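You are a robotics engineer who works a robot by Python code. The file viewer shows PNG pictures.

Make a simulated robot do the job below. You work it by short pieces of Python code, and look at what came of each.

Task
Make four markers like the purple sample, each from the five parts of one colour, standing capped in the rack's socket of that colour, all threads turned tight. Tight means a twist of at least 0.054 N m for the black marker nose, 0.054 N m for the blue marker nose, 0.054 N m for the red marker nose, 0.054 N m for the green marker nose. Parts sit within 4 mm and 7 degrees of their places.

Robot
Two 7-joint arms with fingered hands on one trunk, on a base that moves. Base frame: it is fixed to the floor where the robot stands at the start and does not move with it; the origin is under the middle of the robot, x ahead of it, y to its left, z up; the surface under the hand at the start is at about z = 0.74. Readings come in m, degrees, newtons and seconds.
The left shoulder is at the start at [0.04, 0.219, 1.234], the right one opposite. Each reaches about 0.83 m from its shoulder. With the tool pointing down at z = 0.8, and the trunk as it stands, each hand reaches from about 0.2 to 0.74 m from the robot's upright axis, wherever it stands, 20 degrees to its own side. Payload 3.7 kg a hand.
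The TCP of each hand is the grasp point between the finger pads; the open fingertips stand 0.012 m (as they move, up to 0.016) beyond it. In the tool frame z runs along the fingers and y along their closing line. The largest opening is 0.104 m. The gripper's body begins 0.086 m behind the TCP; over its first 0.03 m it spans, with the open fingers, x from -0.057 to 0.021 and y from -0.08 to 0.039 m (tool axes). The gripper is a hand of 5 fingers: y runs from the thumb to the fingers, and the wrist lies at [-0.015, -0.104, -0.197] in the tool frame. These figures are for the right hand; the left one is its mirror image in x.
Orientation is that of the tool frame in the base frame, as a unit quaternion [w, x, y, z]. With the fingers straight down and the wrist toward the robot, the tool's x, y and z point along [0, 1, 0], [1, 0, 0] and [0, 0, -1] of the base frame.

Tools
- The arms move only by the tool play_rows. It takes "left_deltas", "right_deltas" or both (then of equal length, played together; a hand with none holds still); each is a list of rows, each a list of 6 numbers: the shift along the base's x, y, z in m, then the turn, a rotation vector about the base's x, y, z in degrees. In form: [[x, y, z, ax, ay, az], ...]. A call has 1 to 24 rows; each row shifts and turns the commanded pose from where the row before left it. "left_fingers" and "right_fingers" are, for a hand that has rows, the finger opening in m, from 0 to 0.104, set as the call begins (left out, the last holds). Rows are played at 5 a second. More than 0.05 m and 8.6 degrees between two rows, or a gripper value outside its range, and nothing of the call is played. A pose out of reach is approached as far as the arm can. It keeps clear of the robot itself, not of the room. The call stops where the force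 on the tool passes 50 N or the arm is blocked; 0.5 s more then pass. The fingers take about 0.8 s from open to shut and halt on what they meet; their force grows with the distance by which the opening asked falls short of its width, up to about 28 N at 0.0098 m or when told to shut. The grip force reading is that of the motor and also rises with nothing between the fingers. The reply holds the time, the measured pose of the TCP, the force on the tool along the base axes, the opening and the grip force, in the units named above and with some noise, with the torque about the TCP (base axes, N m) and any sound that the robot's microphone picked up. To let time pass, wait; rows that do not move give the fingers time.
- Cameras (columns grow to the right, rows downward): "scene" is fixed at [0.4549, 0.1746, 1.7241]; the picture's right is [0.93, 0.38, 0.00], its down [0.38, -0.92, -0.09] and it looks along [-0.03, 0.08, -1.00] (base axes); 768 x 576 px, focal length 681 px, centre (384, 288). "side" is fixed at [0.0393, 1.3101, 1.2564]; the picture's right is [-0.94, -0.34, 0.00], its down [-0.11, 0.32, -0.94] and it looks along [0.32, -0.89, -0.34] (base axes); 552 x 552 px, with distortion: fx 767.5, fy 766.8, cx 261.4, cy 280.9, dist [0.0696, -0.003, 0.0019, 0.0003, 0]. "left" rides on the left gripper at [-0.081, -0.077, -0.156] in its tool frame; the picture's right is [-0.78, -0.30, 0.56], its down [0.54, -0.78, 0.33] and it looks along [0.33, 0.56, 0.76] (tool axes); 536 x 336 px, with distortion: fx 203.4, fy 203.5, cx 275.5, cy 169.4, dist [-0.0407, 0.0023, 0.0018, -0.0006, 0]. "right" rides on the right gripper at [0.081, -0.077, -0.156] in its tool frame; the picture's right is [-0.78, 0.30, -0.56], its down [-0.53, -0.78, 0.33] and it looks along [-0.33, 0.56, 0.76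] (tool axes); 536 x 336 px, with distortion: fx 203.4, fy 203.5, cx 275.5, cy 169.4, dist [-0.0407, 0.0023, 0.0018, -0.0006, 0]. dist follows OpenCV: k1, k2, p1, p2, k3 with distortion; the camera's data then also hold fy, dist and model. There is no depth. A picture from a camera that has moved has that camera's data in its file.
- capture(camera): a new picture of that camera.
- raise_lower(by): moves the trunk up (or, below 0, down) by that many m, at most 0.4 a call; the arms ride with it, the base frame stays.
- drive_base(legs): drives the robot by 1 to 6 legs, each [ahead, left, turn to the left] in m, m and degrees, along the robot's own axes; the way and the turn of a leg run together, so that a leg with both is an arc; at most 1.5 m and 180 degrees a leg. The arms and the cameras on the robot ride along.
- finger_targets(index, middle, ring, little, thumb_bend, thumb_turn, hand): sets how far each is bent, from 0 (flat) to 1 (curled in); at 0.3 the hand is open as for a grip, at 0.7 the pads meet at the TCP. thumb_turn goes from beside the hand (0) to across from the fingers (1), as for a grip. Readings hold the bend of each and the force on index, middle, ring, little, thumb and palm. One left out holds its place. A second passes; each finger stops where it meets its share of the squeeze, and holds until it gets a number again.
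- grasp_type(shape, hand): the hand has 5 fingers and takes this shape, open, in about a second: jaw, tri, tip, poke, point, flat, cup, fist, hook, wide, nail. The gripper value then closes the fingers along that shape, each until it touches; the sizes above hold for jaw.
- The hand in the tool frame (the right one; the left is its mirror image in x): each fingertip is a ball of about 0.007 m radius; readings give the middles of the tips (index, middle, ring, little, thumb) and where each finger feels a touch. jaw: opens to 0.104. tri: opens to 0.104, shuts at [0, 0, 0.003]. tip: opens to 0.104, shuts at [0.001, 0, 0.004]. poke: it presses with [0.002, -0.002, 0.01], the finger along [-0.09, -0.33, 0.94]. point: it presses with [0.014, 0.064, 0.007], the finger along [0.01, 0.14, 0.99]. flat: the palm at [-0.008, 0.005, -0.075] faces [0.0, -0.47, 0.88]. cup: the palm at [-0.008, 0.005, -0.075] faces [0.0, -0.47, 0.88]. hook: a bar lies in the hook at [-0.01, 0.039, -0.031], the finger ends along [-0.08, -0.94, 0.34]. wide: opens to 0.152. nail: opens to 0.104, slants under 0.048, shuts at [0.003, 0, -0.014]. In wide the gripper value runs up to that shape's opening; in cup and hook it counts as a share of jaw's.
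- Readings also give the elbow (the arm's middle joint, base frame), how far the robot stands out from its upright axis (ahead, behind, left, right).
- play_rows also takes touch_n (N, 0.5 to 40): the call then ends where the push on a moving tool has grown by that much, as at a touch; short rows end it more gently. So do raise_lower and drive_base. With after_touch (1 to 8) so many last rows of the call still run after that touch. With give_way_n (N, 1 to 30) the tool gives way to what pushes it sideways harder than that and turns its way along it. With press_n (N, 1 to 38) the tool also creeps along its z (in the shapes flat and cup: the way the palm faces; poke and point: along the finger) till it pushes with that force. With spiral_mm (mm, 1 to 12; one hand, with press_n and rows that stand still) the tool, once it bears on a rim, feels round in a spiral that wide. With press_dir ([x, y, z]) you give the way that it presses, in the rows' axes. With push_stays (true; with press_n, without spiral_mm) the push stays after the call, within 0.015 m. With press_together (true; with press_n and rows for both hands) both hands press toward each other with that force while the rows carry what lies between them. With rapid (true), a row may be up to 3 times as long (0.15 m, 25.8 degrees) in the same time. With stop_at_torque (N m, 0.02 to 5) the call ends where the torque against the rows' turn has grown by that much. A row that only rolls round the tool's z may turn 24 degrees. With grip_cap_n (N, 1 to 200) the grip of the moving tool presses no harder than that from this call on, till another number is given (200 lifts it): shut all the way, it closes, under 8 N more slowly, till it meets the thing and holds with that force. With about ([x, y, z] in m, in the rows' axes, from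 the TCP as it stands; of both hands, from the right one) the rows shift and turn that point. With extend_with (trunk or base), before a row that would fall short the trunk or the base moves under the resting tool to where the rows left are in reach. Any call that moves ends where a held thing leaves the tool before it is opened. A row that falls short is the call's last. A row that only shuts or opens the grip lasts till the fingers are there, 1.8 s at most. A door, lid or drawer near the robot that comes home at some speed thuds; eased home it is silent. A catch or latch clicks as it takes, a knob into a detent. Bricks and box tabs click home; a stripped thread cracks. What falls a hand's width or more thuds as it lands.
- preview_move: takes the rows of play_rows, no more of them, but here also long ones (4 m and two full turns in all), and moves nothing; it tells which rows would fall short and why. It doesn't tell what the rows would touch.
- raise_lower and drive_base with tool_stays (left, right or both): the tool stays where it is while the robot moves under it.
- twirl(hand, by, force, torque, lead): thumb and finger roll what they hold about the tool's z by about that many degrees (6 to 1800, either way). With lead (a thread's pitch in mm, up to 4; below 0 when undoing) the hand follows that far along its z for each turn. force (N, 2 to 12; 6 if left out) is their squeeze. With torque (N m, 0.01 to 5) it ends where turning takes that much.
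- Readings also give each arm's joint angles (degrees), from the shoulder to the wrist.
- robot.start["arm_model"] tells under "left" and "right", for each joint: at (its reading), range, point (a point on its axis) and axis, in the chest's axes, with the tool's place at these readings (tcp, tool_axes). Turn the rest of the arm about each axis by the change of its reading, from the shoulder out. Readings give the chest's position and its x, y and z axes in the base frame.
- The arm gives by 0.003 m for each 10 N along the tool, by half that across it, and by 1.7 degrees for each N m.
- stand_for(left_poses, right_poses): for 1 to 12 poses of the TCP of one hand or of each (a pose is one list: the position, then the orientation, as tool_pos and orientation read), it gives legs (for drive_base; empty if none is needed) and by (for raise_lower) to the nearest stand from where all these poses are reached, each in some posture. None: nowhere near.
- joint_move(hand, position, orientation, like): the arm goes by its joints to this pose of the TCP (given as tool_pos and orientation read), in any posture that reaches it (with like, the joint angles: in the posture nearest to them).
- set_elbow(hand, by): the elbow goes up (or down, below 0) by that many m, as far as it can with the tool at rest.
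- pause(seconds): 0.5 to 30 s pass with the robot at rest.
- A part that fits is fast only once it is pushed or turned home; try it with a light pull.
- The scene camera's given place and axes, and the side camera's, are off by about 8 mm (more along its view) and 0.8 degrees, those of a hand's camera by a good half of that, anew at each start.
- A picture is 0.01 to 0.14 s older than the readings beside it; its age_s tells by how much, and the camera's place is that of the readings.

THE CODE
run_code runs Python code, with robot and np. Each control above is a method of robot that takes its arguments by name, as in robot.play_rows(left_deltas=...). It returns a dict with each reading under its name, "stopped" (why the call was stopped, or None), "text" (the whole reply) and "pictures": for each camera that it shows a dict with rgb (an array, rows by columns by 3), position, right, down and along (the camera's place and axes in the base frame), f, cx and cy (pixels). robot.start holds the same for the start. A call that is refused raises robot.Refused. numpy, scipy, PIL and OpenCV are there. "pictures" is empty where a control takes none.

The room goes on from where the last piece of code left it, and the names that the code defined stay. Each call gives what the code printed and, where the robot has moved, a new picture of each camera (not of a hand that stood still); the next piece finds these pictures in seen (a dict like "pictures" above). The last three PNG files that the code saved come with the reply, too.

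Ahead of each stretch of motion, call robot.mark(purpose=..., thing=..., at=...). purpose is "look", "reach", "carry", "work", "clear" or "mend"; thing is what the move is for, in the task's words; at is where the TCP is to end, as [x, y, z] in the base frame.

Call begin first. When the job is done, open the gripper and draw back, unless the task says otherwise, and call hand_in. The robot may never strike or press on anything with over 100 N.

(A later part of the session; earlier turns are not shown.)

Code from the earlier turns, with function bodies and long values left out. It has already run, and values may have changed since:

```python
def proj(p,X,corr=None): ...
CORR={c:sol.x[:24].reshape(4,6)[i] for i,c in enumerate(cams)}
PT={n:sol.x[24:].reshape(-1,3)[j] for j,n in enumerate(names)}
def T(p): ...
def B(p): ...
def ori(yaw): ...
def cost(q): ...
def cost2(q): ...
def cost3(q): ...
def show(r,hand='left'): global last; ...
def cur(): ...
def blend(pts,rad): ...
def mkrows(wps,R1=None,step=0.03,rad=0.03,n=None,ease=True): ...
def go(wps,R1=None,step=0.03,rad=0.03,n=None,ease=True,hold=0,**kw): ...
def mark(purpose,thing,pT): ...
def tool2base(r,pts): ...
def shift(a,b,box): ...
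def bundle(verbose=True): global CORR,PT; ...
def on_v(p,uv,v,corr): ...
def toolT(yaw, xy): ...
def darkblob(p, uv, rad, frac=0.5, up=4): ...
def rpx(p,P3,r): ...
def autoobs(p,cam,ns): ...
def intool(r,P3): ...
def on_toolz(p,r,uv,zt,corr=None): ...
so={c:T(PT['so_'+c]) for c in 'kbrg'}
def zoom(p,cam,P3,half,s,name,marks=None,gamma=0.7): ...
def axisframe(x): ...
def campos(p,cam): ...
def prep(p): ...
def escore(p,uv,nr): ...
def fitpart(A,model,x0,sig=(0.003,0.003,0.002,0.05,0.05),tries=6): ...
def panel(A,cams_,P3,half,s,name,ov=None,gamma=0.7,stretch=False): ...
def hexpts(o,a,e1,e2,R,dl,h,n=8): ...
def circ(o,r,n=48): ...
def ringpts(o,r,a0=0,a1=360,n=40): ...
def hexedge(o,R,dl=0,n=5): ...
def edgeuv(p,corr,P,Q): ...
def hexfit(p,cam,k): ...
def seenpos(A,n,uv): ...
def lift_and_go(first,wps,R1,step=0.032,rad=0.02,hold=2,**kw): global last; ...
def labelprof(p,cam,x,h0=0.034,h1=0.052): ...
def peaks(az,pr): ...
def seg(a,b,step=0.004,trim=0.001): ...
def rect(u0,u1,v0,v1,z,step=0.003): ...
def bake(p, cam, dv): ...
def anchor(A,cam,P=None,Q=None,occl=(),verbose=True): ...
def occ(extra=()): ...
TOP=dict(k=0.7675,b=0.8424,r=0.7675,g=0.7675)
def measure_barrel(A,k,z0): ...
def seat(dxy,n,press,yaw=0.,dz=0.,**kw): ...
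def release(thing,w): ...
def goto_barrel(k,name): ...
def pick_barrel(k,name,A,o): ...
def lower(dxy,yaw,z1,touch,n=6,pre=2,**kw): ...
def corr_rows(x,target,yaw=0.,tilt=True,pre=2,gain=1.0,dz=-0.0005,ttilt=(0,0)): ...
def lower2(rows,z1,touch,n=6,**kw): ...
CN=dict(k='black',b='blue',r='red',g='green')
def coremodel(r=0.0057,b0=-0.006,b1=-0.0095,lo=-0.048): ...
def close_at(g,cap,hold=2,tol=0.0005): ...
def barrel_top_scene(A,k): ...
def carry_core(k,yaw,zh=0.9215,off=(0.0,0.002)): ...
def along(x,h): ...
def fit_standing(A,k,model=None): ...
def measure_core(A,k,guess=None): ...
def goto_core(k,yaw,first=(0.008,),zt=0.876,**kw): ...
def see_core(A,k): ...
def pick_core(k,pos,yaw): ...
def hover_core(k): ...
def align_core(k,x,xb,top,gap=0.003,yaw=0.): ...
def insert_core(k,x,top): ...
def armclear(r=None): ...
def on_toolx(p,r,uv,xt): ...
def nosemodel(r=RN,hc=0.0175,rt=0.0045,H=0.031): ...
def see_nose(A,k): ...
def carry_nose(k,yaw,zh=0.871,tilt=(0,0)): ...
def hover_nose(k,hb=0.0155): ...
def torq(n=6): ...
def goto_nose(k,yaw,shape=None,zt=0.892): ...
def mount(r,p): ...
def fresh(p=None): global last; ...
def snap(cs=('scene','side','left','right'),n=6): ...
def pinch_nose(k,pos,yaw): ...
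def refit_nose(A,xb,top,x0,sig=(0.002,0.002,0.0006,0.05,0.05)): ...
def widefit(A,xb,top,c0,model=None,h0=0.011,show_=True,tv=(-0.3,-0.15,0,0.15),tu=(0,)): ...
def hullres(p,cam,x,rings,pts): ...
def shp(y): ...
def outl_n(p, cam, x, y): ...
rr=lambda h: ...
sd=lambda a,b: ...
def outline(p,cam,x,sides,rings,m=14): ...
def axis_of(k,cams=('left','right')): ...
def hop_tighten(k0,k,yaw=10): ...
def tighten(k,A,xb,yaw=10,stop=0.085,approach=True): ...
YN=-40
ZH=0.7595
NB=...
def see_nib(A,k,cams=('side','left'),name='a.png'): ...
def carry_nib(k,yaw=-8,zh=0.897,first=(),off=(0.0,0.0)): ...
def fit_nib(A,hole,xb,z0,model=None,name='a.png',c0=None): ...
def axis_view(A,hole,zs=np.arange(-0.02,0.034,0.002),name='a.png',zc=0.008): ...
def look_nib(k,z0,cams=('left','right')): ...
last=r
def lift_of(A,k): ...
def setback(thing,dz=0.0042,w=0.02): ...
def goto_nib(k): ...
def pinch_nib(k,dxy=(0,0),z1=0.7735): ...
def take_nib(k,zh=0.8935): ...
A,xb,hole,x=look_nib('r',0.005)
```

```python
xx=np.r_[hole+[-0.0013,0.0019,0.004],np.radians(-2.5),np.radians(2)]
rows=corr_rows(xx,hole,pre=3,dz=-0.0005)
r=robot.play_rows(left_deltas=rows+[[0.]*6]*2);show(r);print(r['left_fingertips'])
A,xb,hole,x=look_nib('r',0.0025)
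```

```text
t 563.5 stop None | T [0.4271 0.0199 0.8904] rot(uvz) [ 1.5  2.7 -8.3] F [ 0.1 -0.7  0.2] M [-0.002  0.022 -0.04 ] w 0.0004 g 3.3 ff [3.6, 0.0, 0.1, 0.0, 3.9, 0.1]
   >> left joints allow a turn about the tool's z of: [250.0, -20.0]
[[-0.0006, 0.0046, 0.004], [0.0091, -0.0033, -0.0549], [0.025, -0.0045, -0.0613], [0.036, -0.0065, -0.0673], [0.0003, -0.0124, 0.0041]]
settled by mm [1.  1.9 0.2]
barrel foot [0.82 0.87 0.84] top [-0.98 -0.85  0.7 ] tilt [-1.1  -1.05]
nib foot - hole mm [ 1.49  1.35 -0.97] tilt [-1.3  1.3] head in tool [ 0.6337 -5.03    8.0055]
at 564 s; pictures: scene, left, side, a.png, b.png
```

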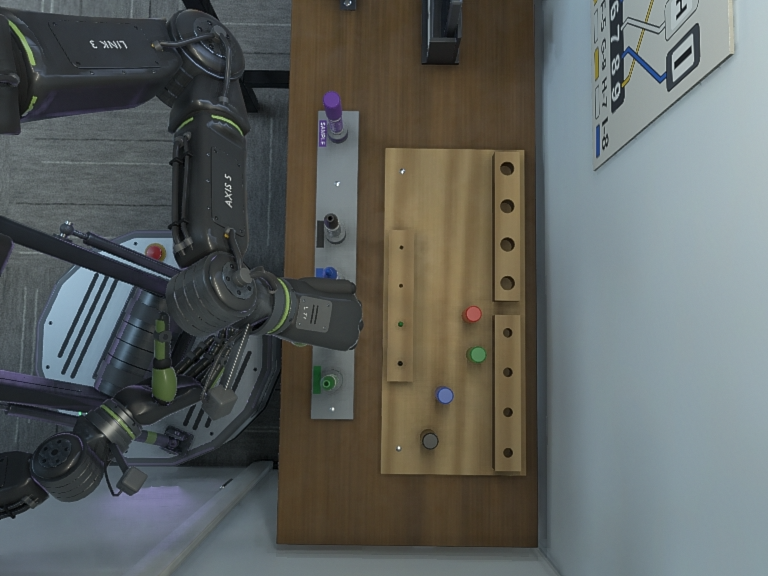

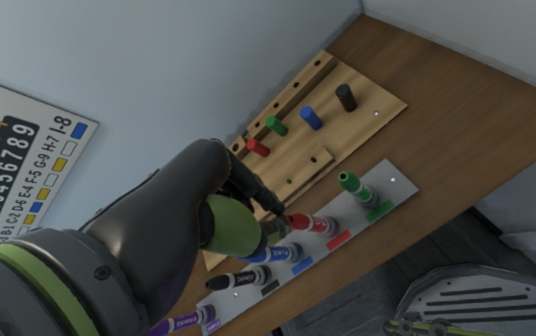

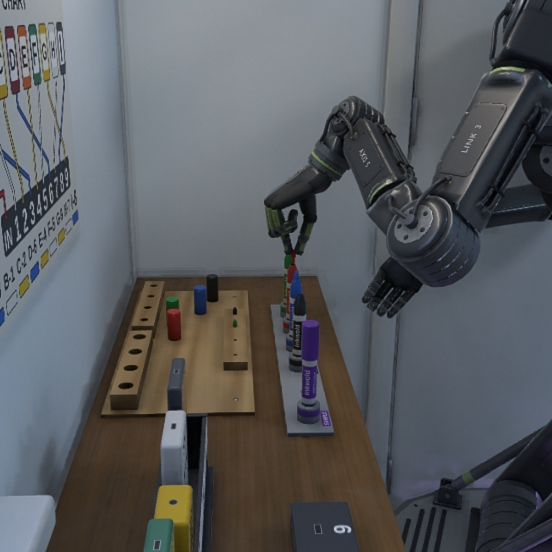

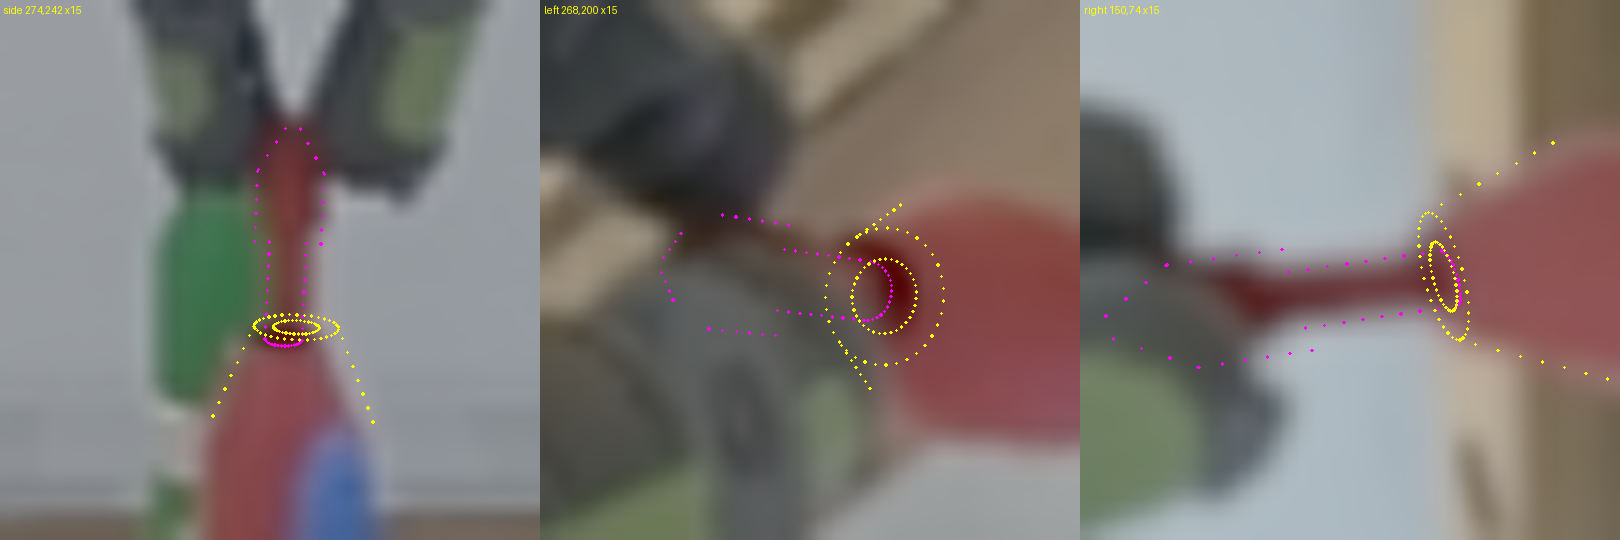

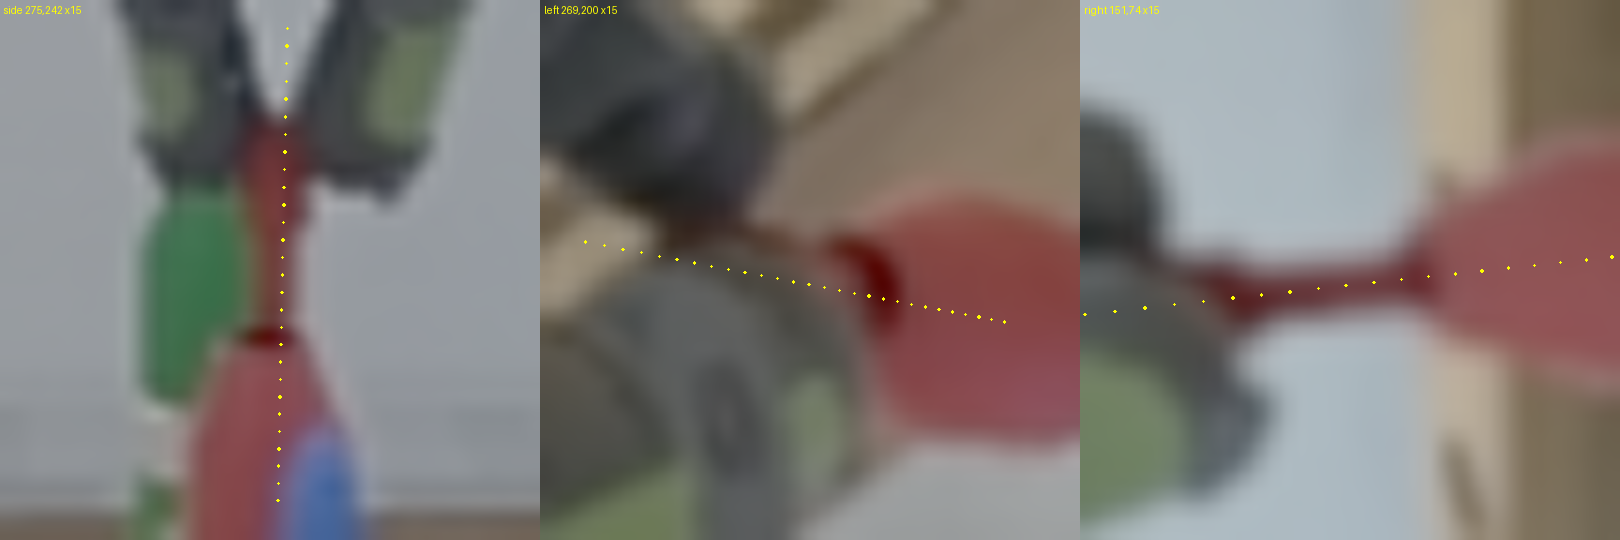

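```python
def push_nib(k,dxy,depth=0.0135,n=9):
    mark('work',CN[k]+' marker nib',cur()[0]-[0,0,depth])
    d=[float(v) for v in B(np.array([dxy[0],dxy[1],0]))]
    r=robot.play_rows(left_deltas=[d+[0,0,0]]+[[0,0,-depth/n,0,0,0]]*n,touch_n=3.5);show(r);print(r['left_fingertips'])
    A=snap(('side','left','right'),10);globals()['last']=r
    for c in('left','right'): anchor(A,c,occl=occ(),verbose=False)
    axis_view(A,np.array([so[k][0],so[k][1],0.8643]),name='b.png',zc=0.003);return r
r=push_nib('r',(0.0006,0.0002),depth=0.014)
```

```text
t 566.3 stop stopped in row 10 (left hand): the force on the tool changed by as much as was asked; the commanded pose now lies on the row's line, as far along as the tool got | T [0.4268 0.0203 0.8785] rot(uvz) [ 1.5  2.7 -8.3] F [-0.3 -0.8  2. ] M [-0.03  -0.021 -0.01 ] w 0.0004 g 4.0 ff [5.5, 0.0, 0.1, 0.0, 5.4, 0.0]
   >> left joints allow a turn about the tool's z of: [250.0, -20.0]
   >> heard: snap
   >> stopped in row 10 (left hand): the force on the tool changed by as much as was asked; the commanded pose now lies on the row's line, as far along as the tool got
[[-0.0021, 0.0042, 0.0036], [0.0077, -0.0036, -0.0542], [0.0244, -0.0047, -0.062], [0.0364, -0.0057, -0.0675], [-0.0011, -0.0122, 0.0028]]
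settled by mm [1.  1.1 0.2]
at 566 s; pictures: scene, left, side, b.png
```

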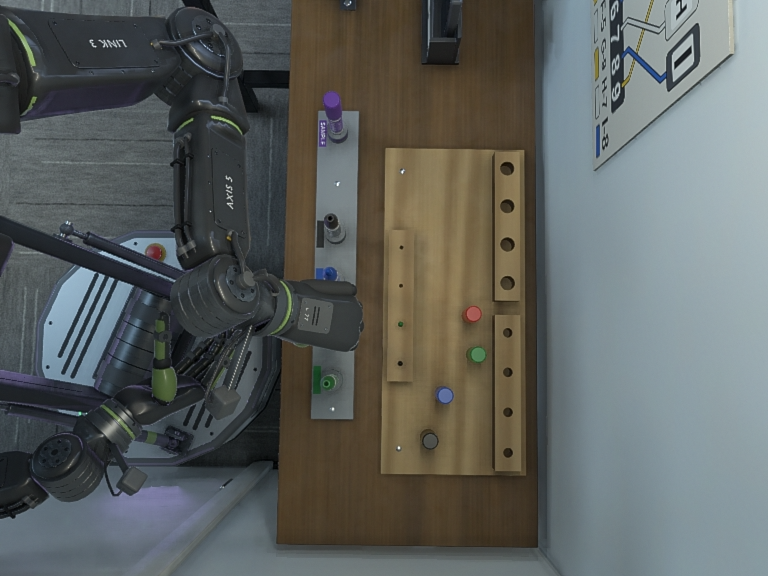

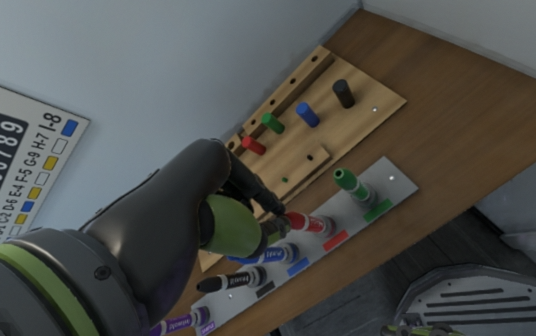

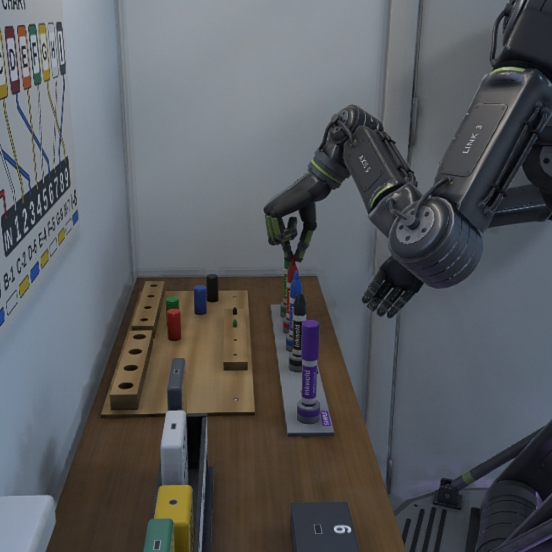

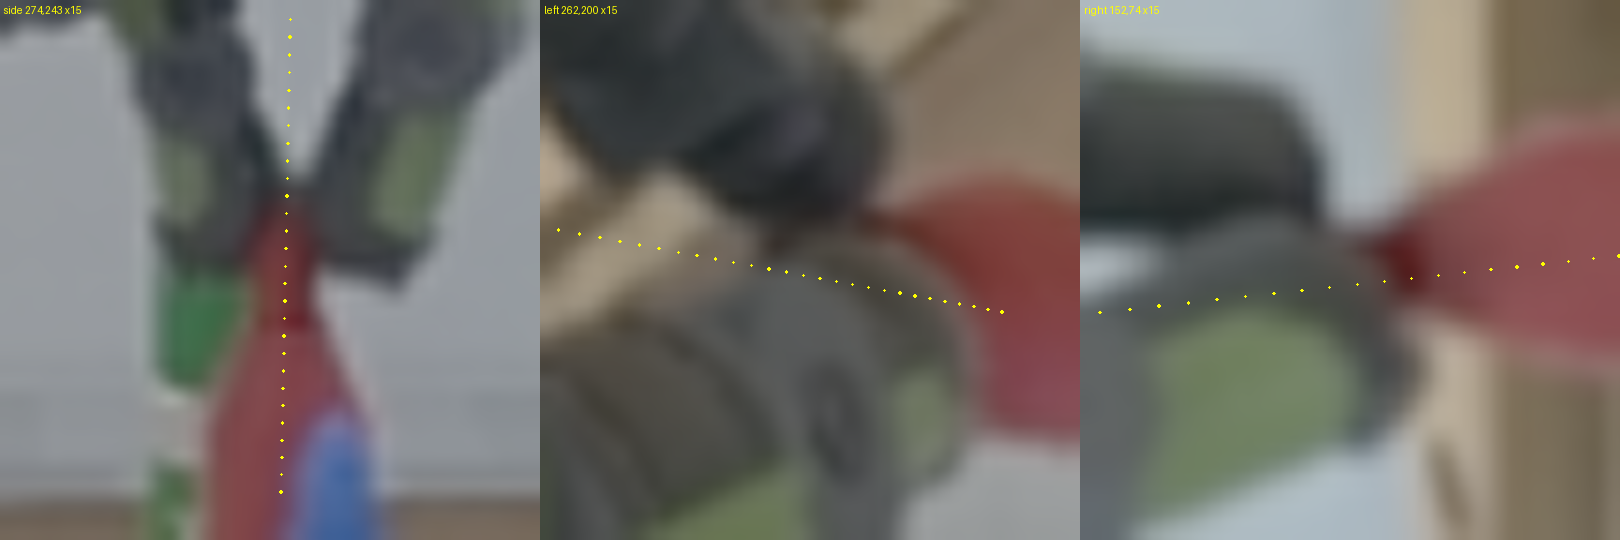

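```python
def pull_test(k,dz=0.0045):
    r=robot.play_rows(left_deltas=[[0,0,dz/3,0,0,0]]*3+[[0.]*6]);show(r)
    A=snap(('side','left','right'),10);globals()['last']=r
    for c in('left','right'): anchor(A,c,occl=occ(),verbose=False)
    xx=lift_of(A,k);axis_view(A,np.array([so[k][0],so[k][1],0.8643]),name='b.png',zc=0.003);return xx
xx=pull_test('r',0.004)
```

```text
t 567.2 stop None | T [0.4266 0.0193 0.8822] rot(uvz) [ 1.5  2.7 -8.3] F [ 0.   0.9 -0.5] M [ 0.006 -0.013  0.01 ] w 0.0004 g 3.2 ff [3.9, 0.0, 0.0, 0.0, 3.8, 0.0]
   >> left joints allow a turn about the tool's z of: [250.0, -20.0]
settled by mm [-0.1  1.1 -1.4]
r marker foot vs seat mm [ 0.33 -0.16  2.51] tilt [-0.87 -0.65]
at 567 s; pictures: scene, side, b.png
```

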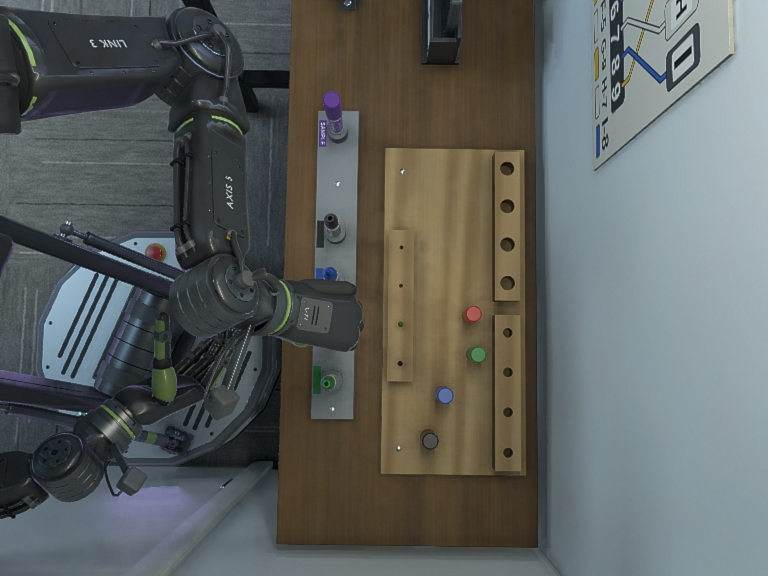

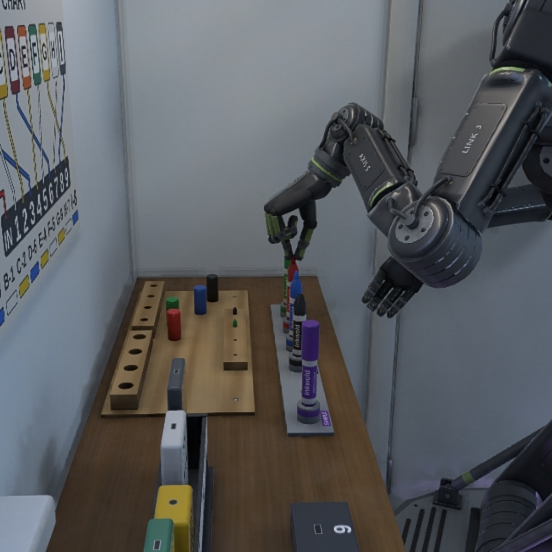

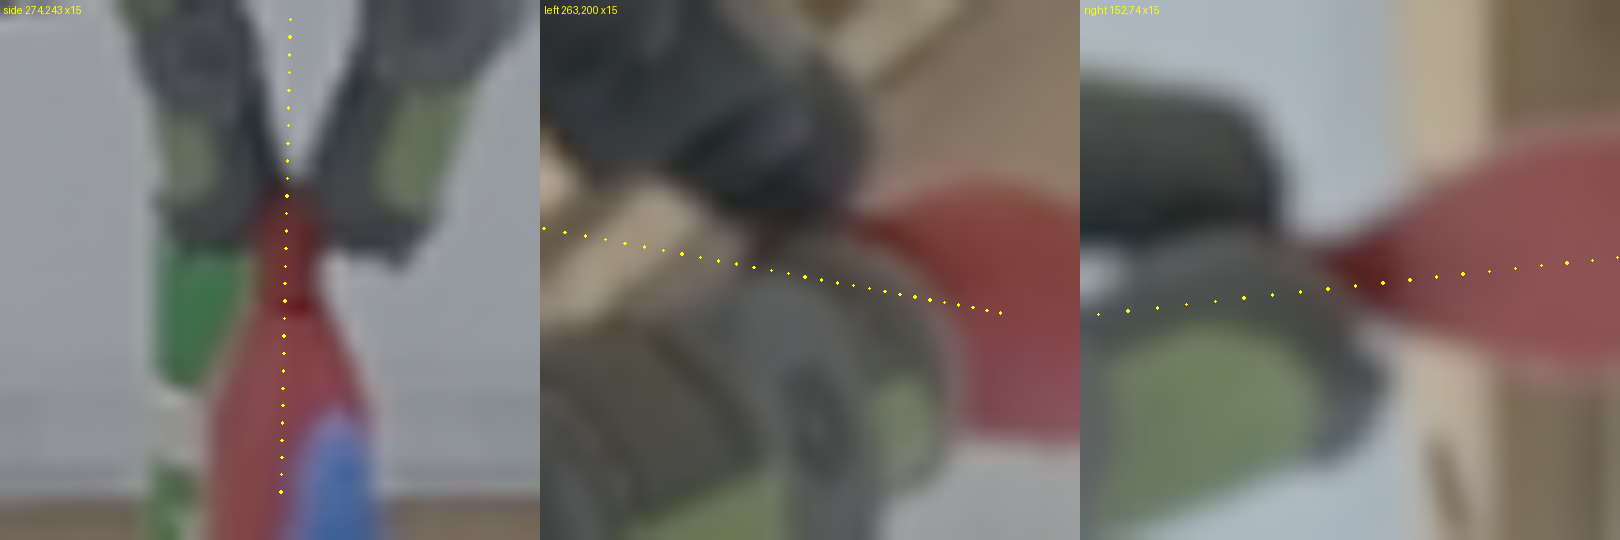

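```python
TOP['r']=0.8775
setback('red marker nib',0.0039)
A,pos=goto_nib('g')
```

```text
t 568.2 stop None | T [0.4274 0.02   0.8787] rot(uvz) [ 1.5  2.7 -8.3] F [ 0.1 -0.3  2. ] M [-0.008  0.035  0.03 ] w 0.0004 g 3.3 ff [4.6, 0.1, 0.0, 0.0, 4.6, 0.1]
   >> left joints allow a turn about the tool's z of: [250.0, -50.0]
t 569.5 stop None | T [0.4278 0.0201 0.8771] rot(uvz) [ 1.5  2.7 -8.3] F [-0.1  0.1  0.2] M [-0.017 -0.015  0.   ] w 0.0234 g 0.0 ff [0.0, 0.0, 0.0, 0.0, 0.0, 0.0]
   >> left joints allow a turn about the tool's z of: [250.0, -50.0]
t 572.4 stop None | T [0.5178 0.0314 0.7785] rot(uvz) [  0.3   0.  -39.7] F [-0.5  0.9 -0.7] M [-0.004 -0.009 -0.01 ] w 0.0221 g 0.1 ff [0.0, 0.0, 0.1, 0.0, 0.0, 0.0]
   >> left joints allow a turn about the tool's z of: [180.0, -200.0]
[[0.0004, 0.0176, 0.0043], [0.0087, -0.0042, -0.0466], [0.0245, -0.0074, -0.0551], [0.0358, -0.0087, -0.0619], [-0.0001, -0.0178, 0.0031]]
forearm axis to tops [('samp', 0.151), ('k', 0.119), ('b', 0.103), ('r', 0.134), ('g', 0.194)]
settled by mm [ 0.5  1.4 -0.1]
nib in tool by readings [ 1.5167 -0.583  11.0073]
at 572 s; pictures: scene, left, side, a.png
```

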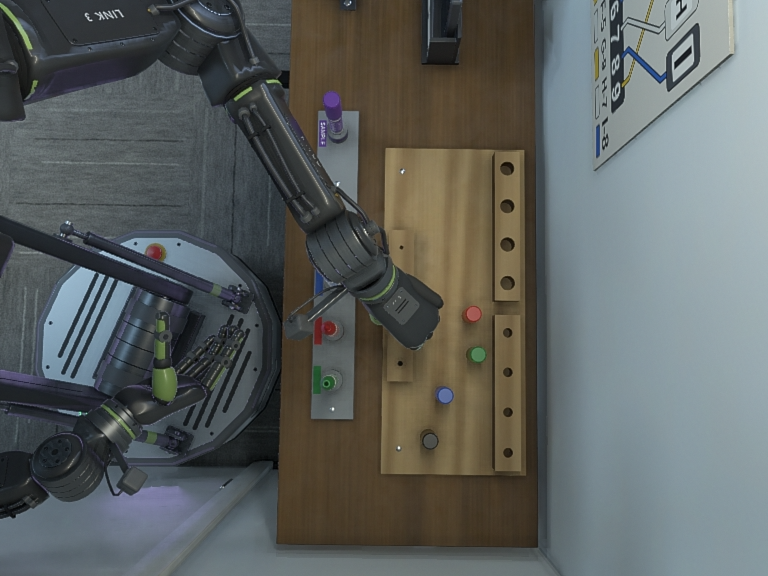

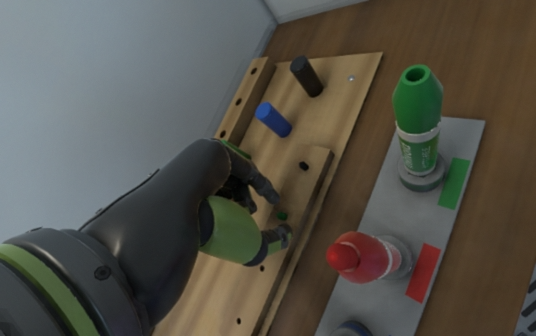

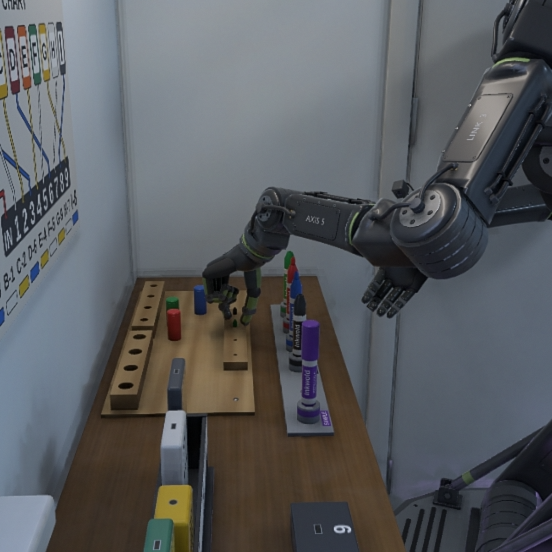

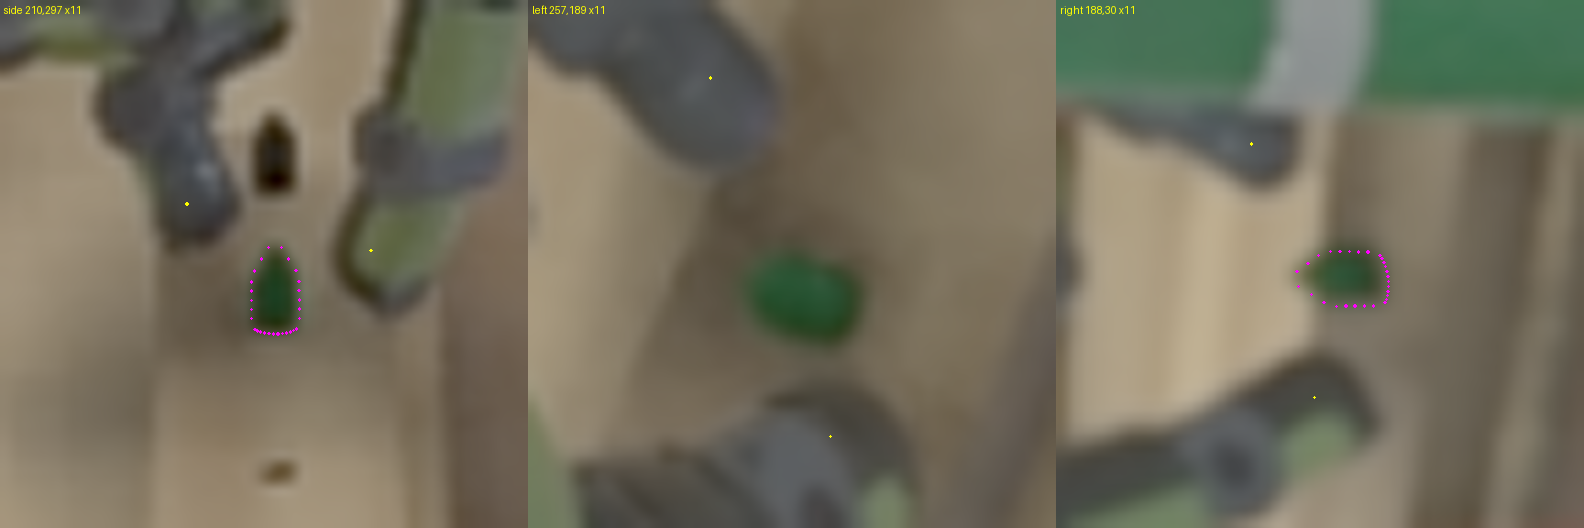

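```python
pinch_nib('g',(0.0009,0.0012),z1=0.774)
```

```text
t 573.4 stop None | T [0.5187 0.0329 0.7721] rot(uvz) [  0.2  -0.  -39.7] F [ 0.6 -0.2  2.6] M [-0.069 -0.037 -0.02 ] w 0.0216 g 0.0 ff [2.1, 0.0, 0.0, 0.0, 0.1, 0.0]
   >> left joints allow a turn about the tool's z of: [180.0, -200.0]
t 575.8 stop None | T [0.5185 0.0333 0.7725] rot(uvz) [  0.2  -0.  -39.6] F [ 0.4 -0.5  4.2] M [-0.041  0.005  0.02 ] w 0.0014 g 5.7 ff [7.4, 0.0, 0.0, 0.0, 6.5, 0.0]
   >> left joints allow a turn about the tool's z of: [180.0, -200.0]
[[-0.0013, 0.0075, 0.004], [0.0093, -0.0032, -0.0573], [0.0254, -0.0058, -0.0641], [0.0348, -0.0056, -0.0703], [-0.0001, -0.0101, 0.0034]]
at 576 s; pictures: scene, left, side, a.png
```

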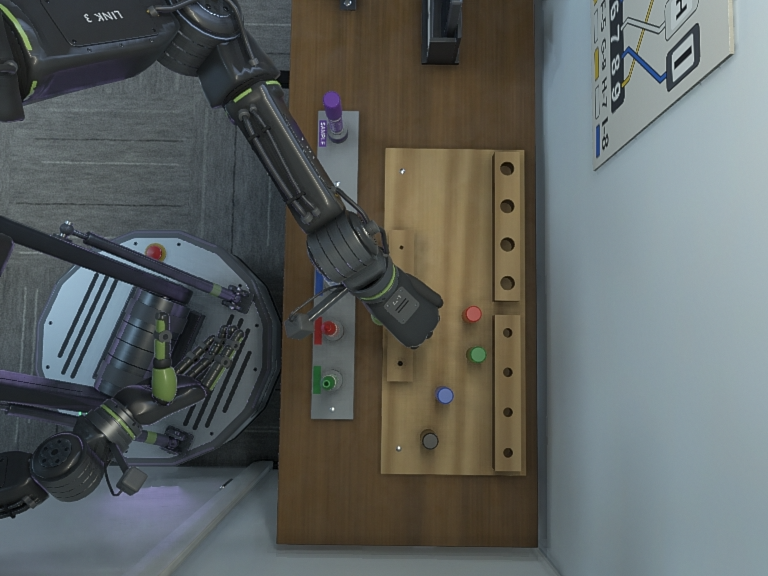

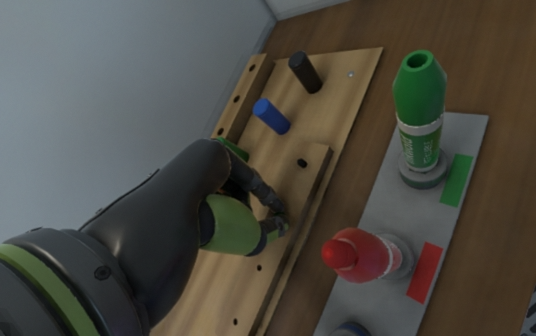

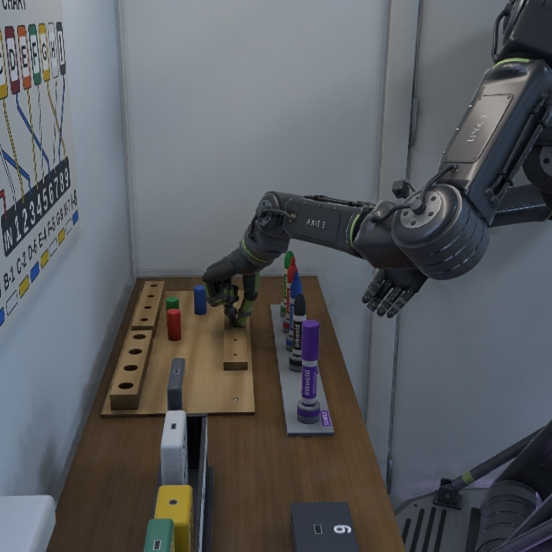

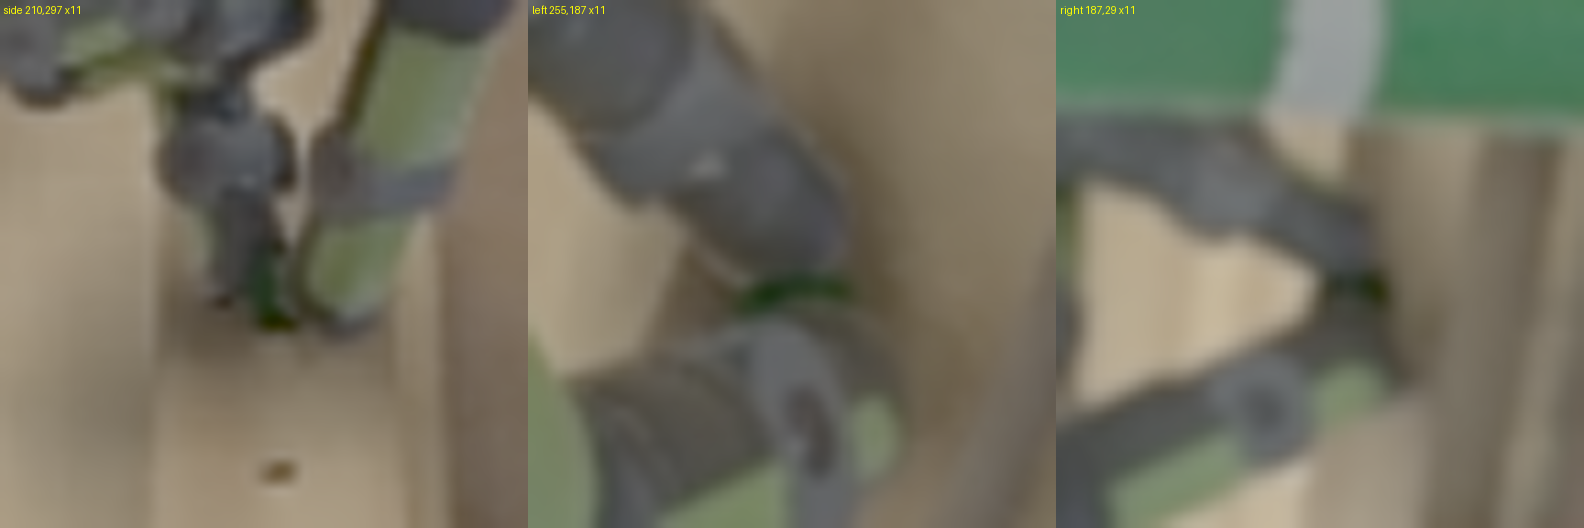

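```python
def take_nib(k,zh=0.895):
    mark('carry',CN[k]+' marker nib',[so[k][0],so[k][1],0.877])
    r=robot.play_rows(left_deltas=[[0,0,d,0,0,0] for d in (0.003,0.005,0.008,0.012)]);show(r);print(r['left_fingertips'])
    assert min(r['left_finger forces'][0],r['left_finger forces'][4])>2,'grip weak'
    ft=np.array(r['left_fingertips']);c=0.5*(ft[0]+ft[4])
    carry_nib(k,zh=zh,off=(0.0006,c[1]*0.85))
take_nib('g')
A,xb,hole,x=look_nib('g',0.005,cams=('side','left','right'))
```

```text
t 577.1 stop None | T [0.5177 0.0339 0.7989] rot(uvz) [  0.3   0.  -39.6] F [0.3 1.2 0.9] M [ 0.017  0.015 -0.02 ] w 0.0012 g 2.9 ff [3.0, 0.0, 0.0, 0.1, 2.9, 0.0]
   >> left joints allow a turn about the tool's z of: [190.0, -130.0]
[[-0.0015, 0.0082, 0.0053], [0.0094, -0.004, -0.0545], [0.0252, -0.0049, -0.0625], [0.0361, -0.0059, -0.0688], [-0.0001, -0.0101, 0.0034]]
t 579.8 stop None | T [ 0.4244 -0.0506  0.8957] rot(uvz) [-0.  -0.2 -8.3] F [-0.2  0.3 -0.1] M [-0.017 -0.015  0.   ] w 0.0024 g 3.2 ff [3.3, 0.0, 0.1, 0.1, 3.2, 0.0]
   >> left joints allow a turn about the tool's z of: [260.0, -30.0]
[[-0.001, 0.0071, 0.004], [0.0085, -0.0043, -0.053], [0.0243, -0.0053, -0.0609], [0.0357, -0.0066, -0.0668], [-0.0001, -0.0101, 0.0034]] [25.0, 23.5, -48.6, 123.4, 1.3, -104.4, 63.0]
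settled by mm [-0.3  2.  -0.6]
barrel foot [0.2  0.32 0.46] top [-0.22  0.19  0.35] tilt [-0.26 -0.08]
nib foot - hole mm [ 1.72 -3.15  7.5 ] tilt [-6.   2.3] head in tool [-1.4787 -1.3675  4.2566]
at 580 s; pictures: scene, left, side, a.png, b.png
```

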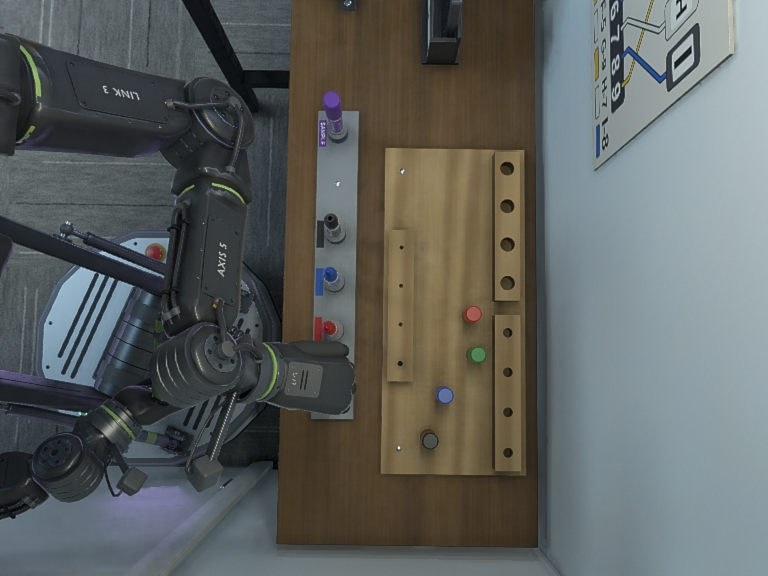

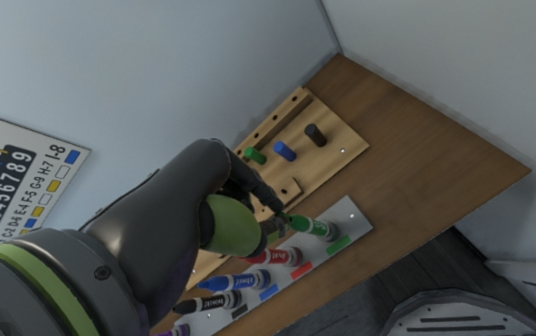

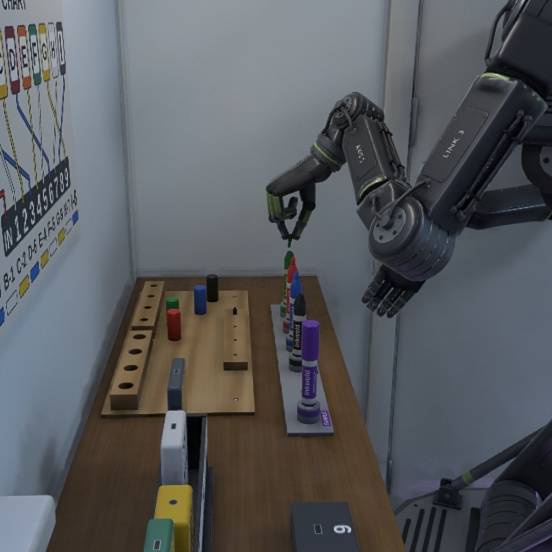

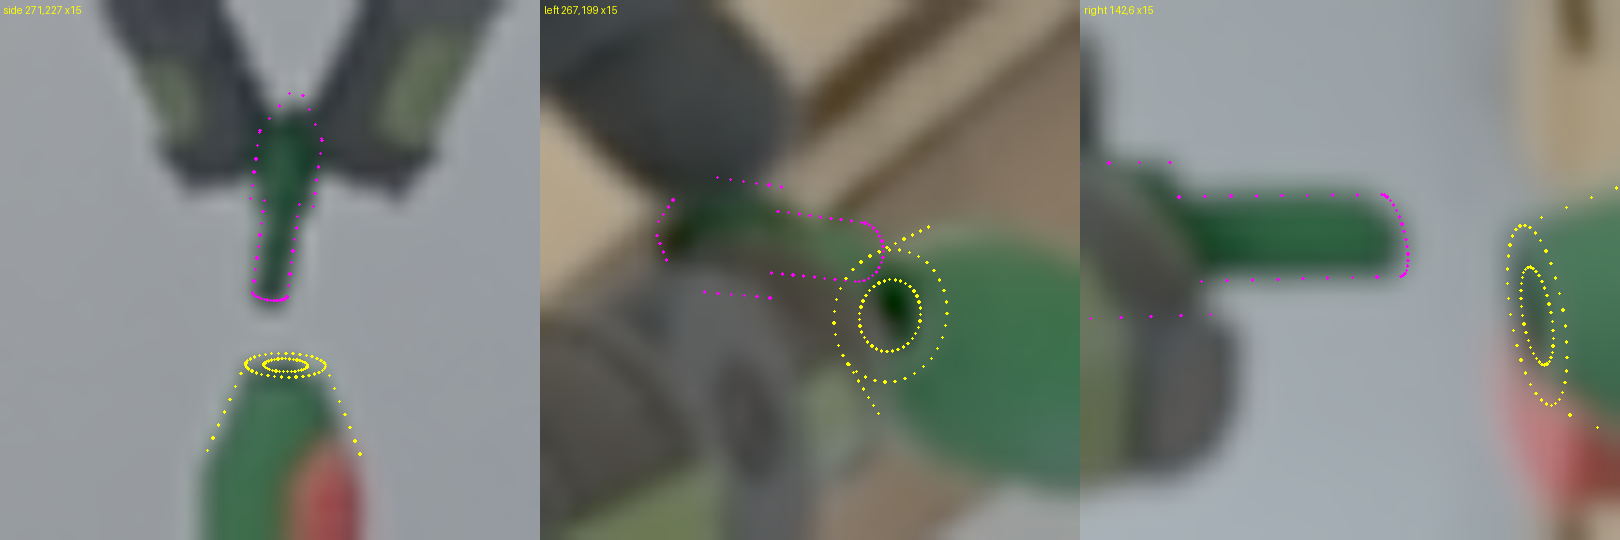

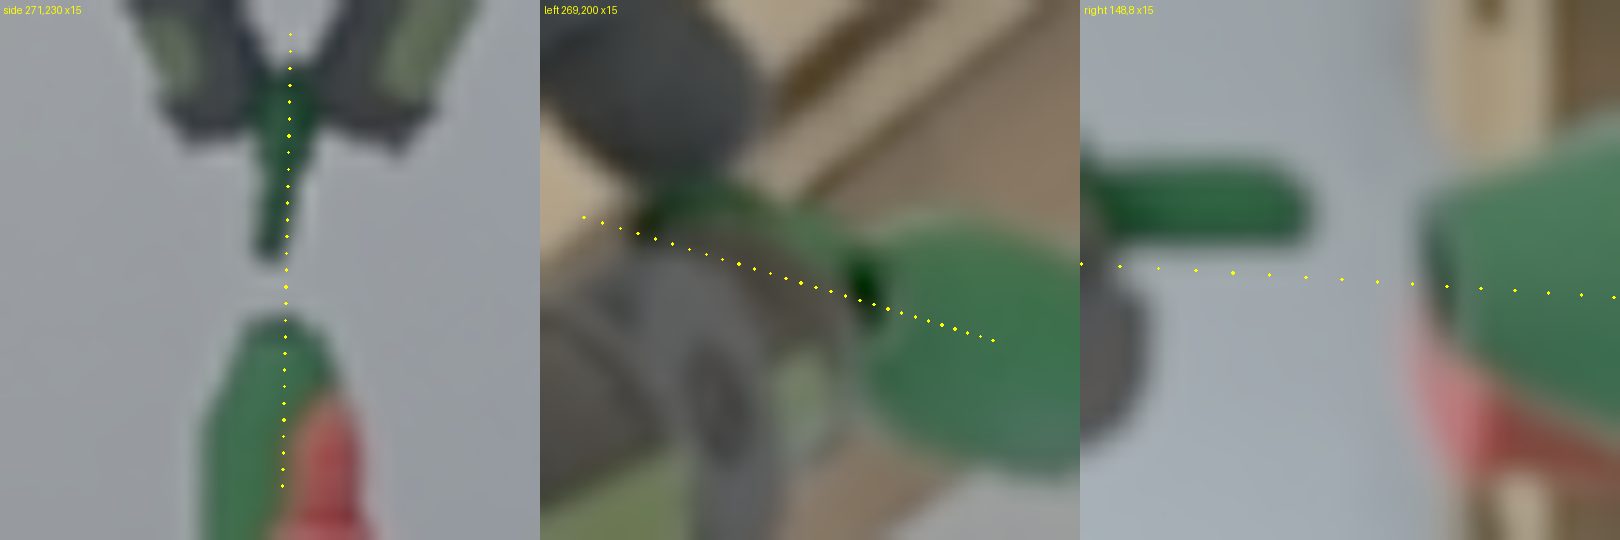

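```python
xx=np.r_[hole+[0.0013,-0.00255,0.0075],np.radians(-5),np.radians(1.5)]
rows=corr_rows(xx,hole,pre=3,dz=-0.0015)
r=robot.play_rows(left_deltas=rows+[[0.]*6]*2);show(r);print(r['left_fingertips'])
A,xb,hole,x=look_nib('g',0.0025,cams=('side','left','right'))
```

```text
t 580.9 stop None | T [ 0.4265 -0.0481  0.892 ] rot(uvz) [ 1.1  5.1 -8.2] F [ 0.2  0.2 -0.4] M [ 0.03   0.021 -0.02 ] w 0.0024 g 2.8 ff [3.3, 0.1, 0.1, 0.0, 3.3, 0.0]
   >> left joints allow a turn about the tool's z of: [250.0, -10.0]
[[-0.001, 0.0071, 0.004], [0.0085, -0.0043, -0.053], [0.0243, -0.0053, -0.0609], [0.0357, -0.0066, -0.0668], [-0.0001, -0.0101, 0.0034]]
settled by mm [-0.9 -0.3 -1.3]
barrel foot [0.2  0.39 0.44] top [-0.36 -0.19  0.34] tilt [-0.34 -0.36]
nib foot - hole mm [0.71 0.11 3.49] tilt [0.7 3.6] head in tool [ 1.3216 -1.8452  3.987 ]
at 581 s; pictures: scene, left, side, a.png, b.png
```

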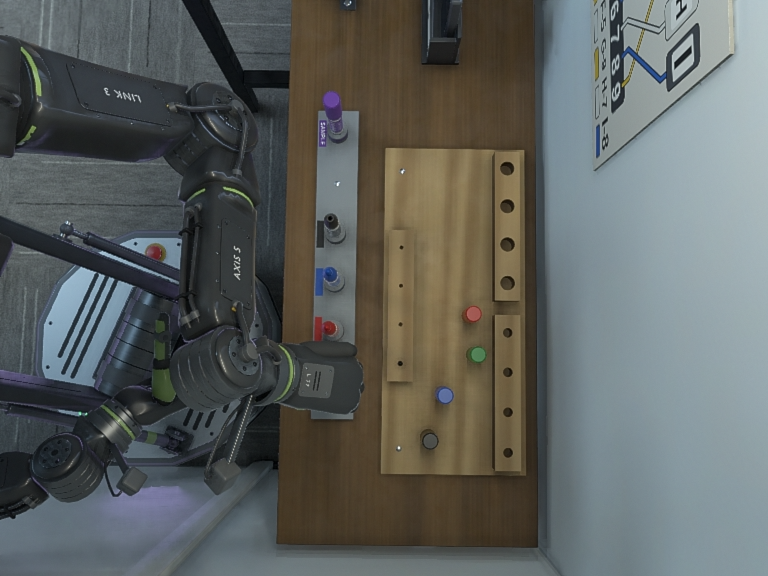

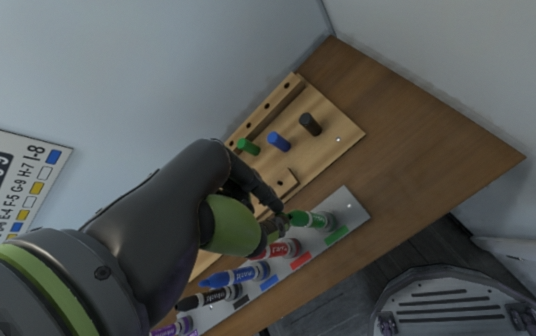

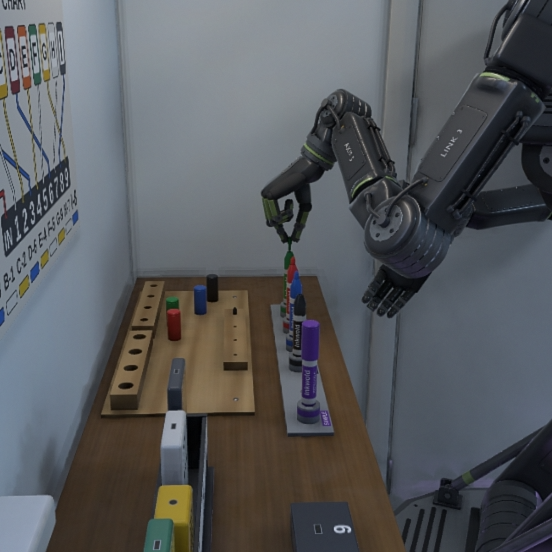

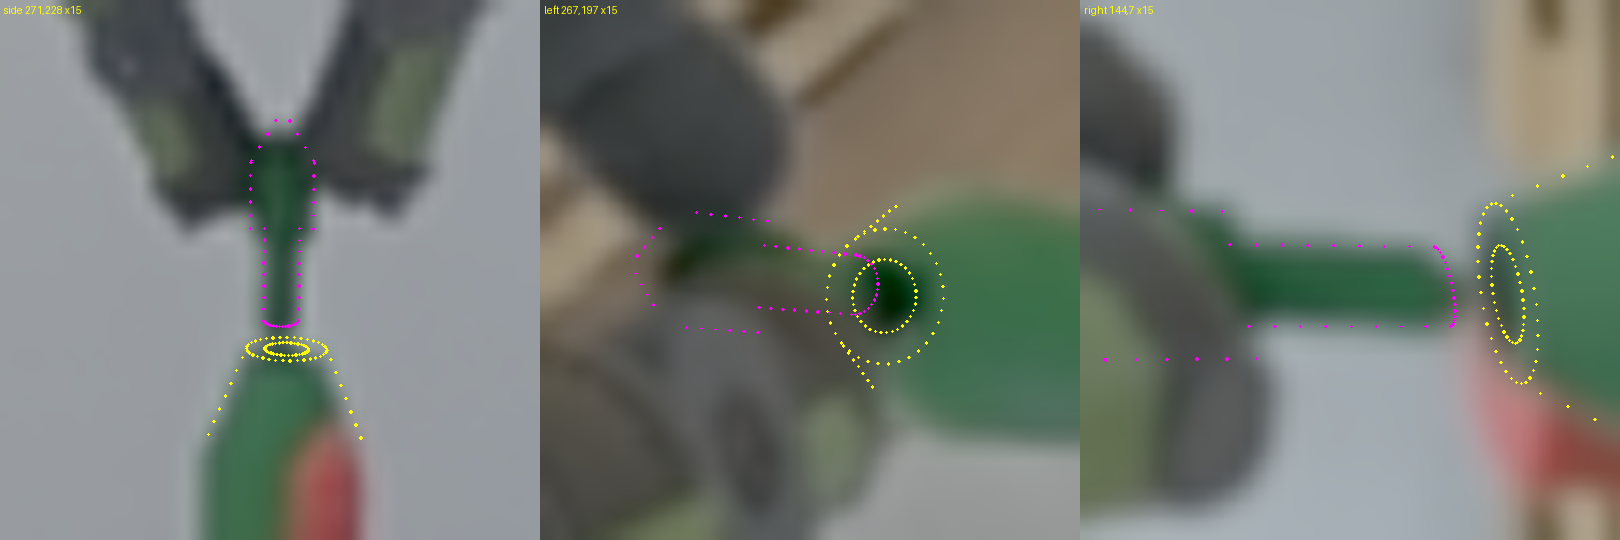

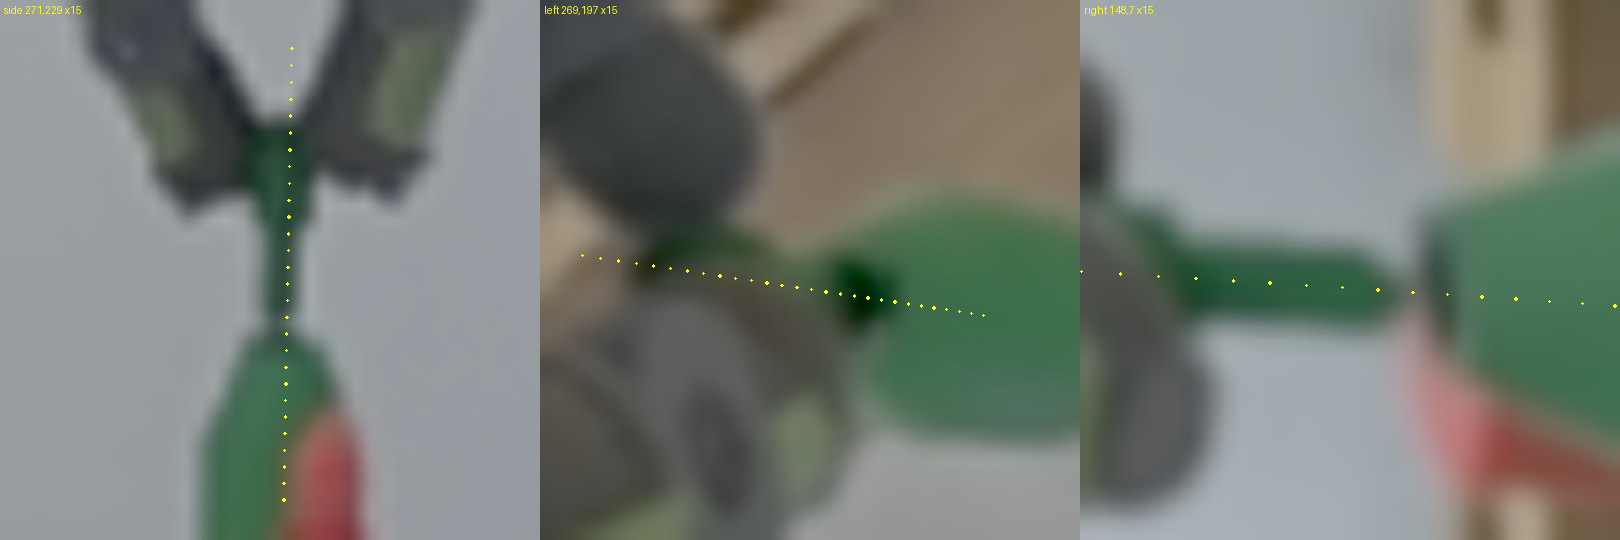

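```python
r=push_nib('g',(0.0,-0.0003),depth=0.0175,n=10)
```

```text
t 583.8 stop stopped in row 11 (left hand): the force on the tool changed by as much as was asked; the commanded pose now lies on the row's line, as far along as the tool got | T [ 0.4259 -0.0491  0.877 ] rot(uvz) [ 1.1  5.1 -8.2] F [-0.2 -0.   2.1] M [0.017 0.015 0.01 ] w 0.0027 g 4.2 ff [4.2, 0.0, 0.0, 0.0, 4.6, 0.1]
   >> left joints allow a turn about the tool's z of: [250.0, -30.0]
   >> heard: snap
   >> stopped in row 11 (left hand): the force on the tool changed by as much as was asked; the commanded pose now lies on the row's line, as far along as the tool got
[[-0.001, 0.0071, 0.004], [0.0092, -0.003, -0.0553], [0.025, -0.0047, -0.0613], [0.0366, -0.0069, -0.0681], [-0.0001, -0.0101, 0.0034]]
settled by mm [-0.4  1.3 -0.4]
at 584 s; pictures: scene, left, side, b.png
```

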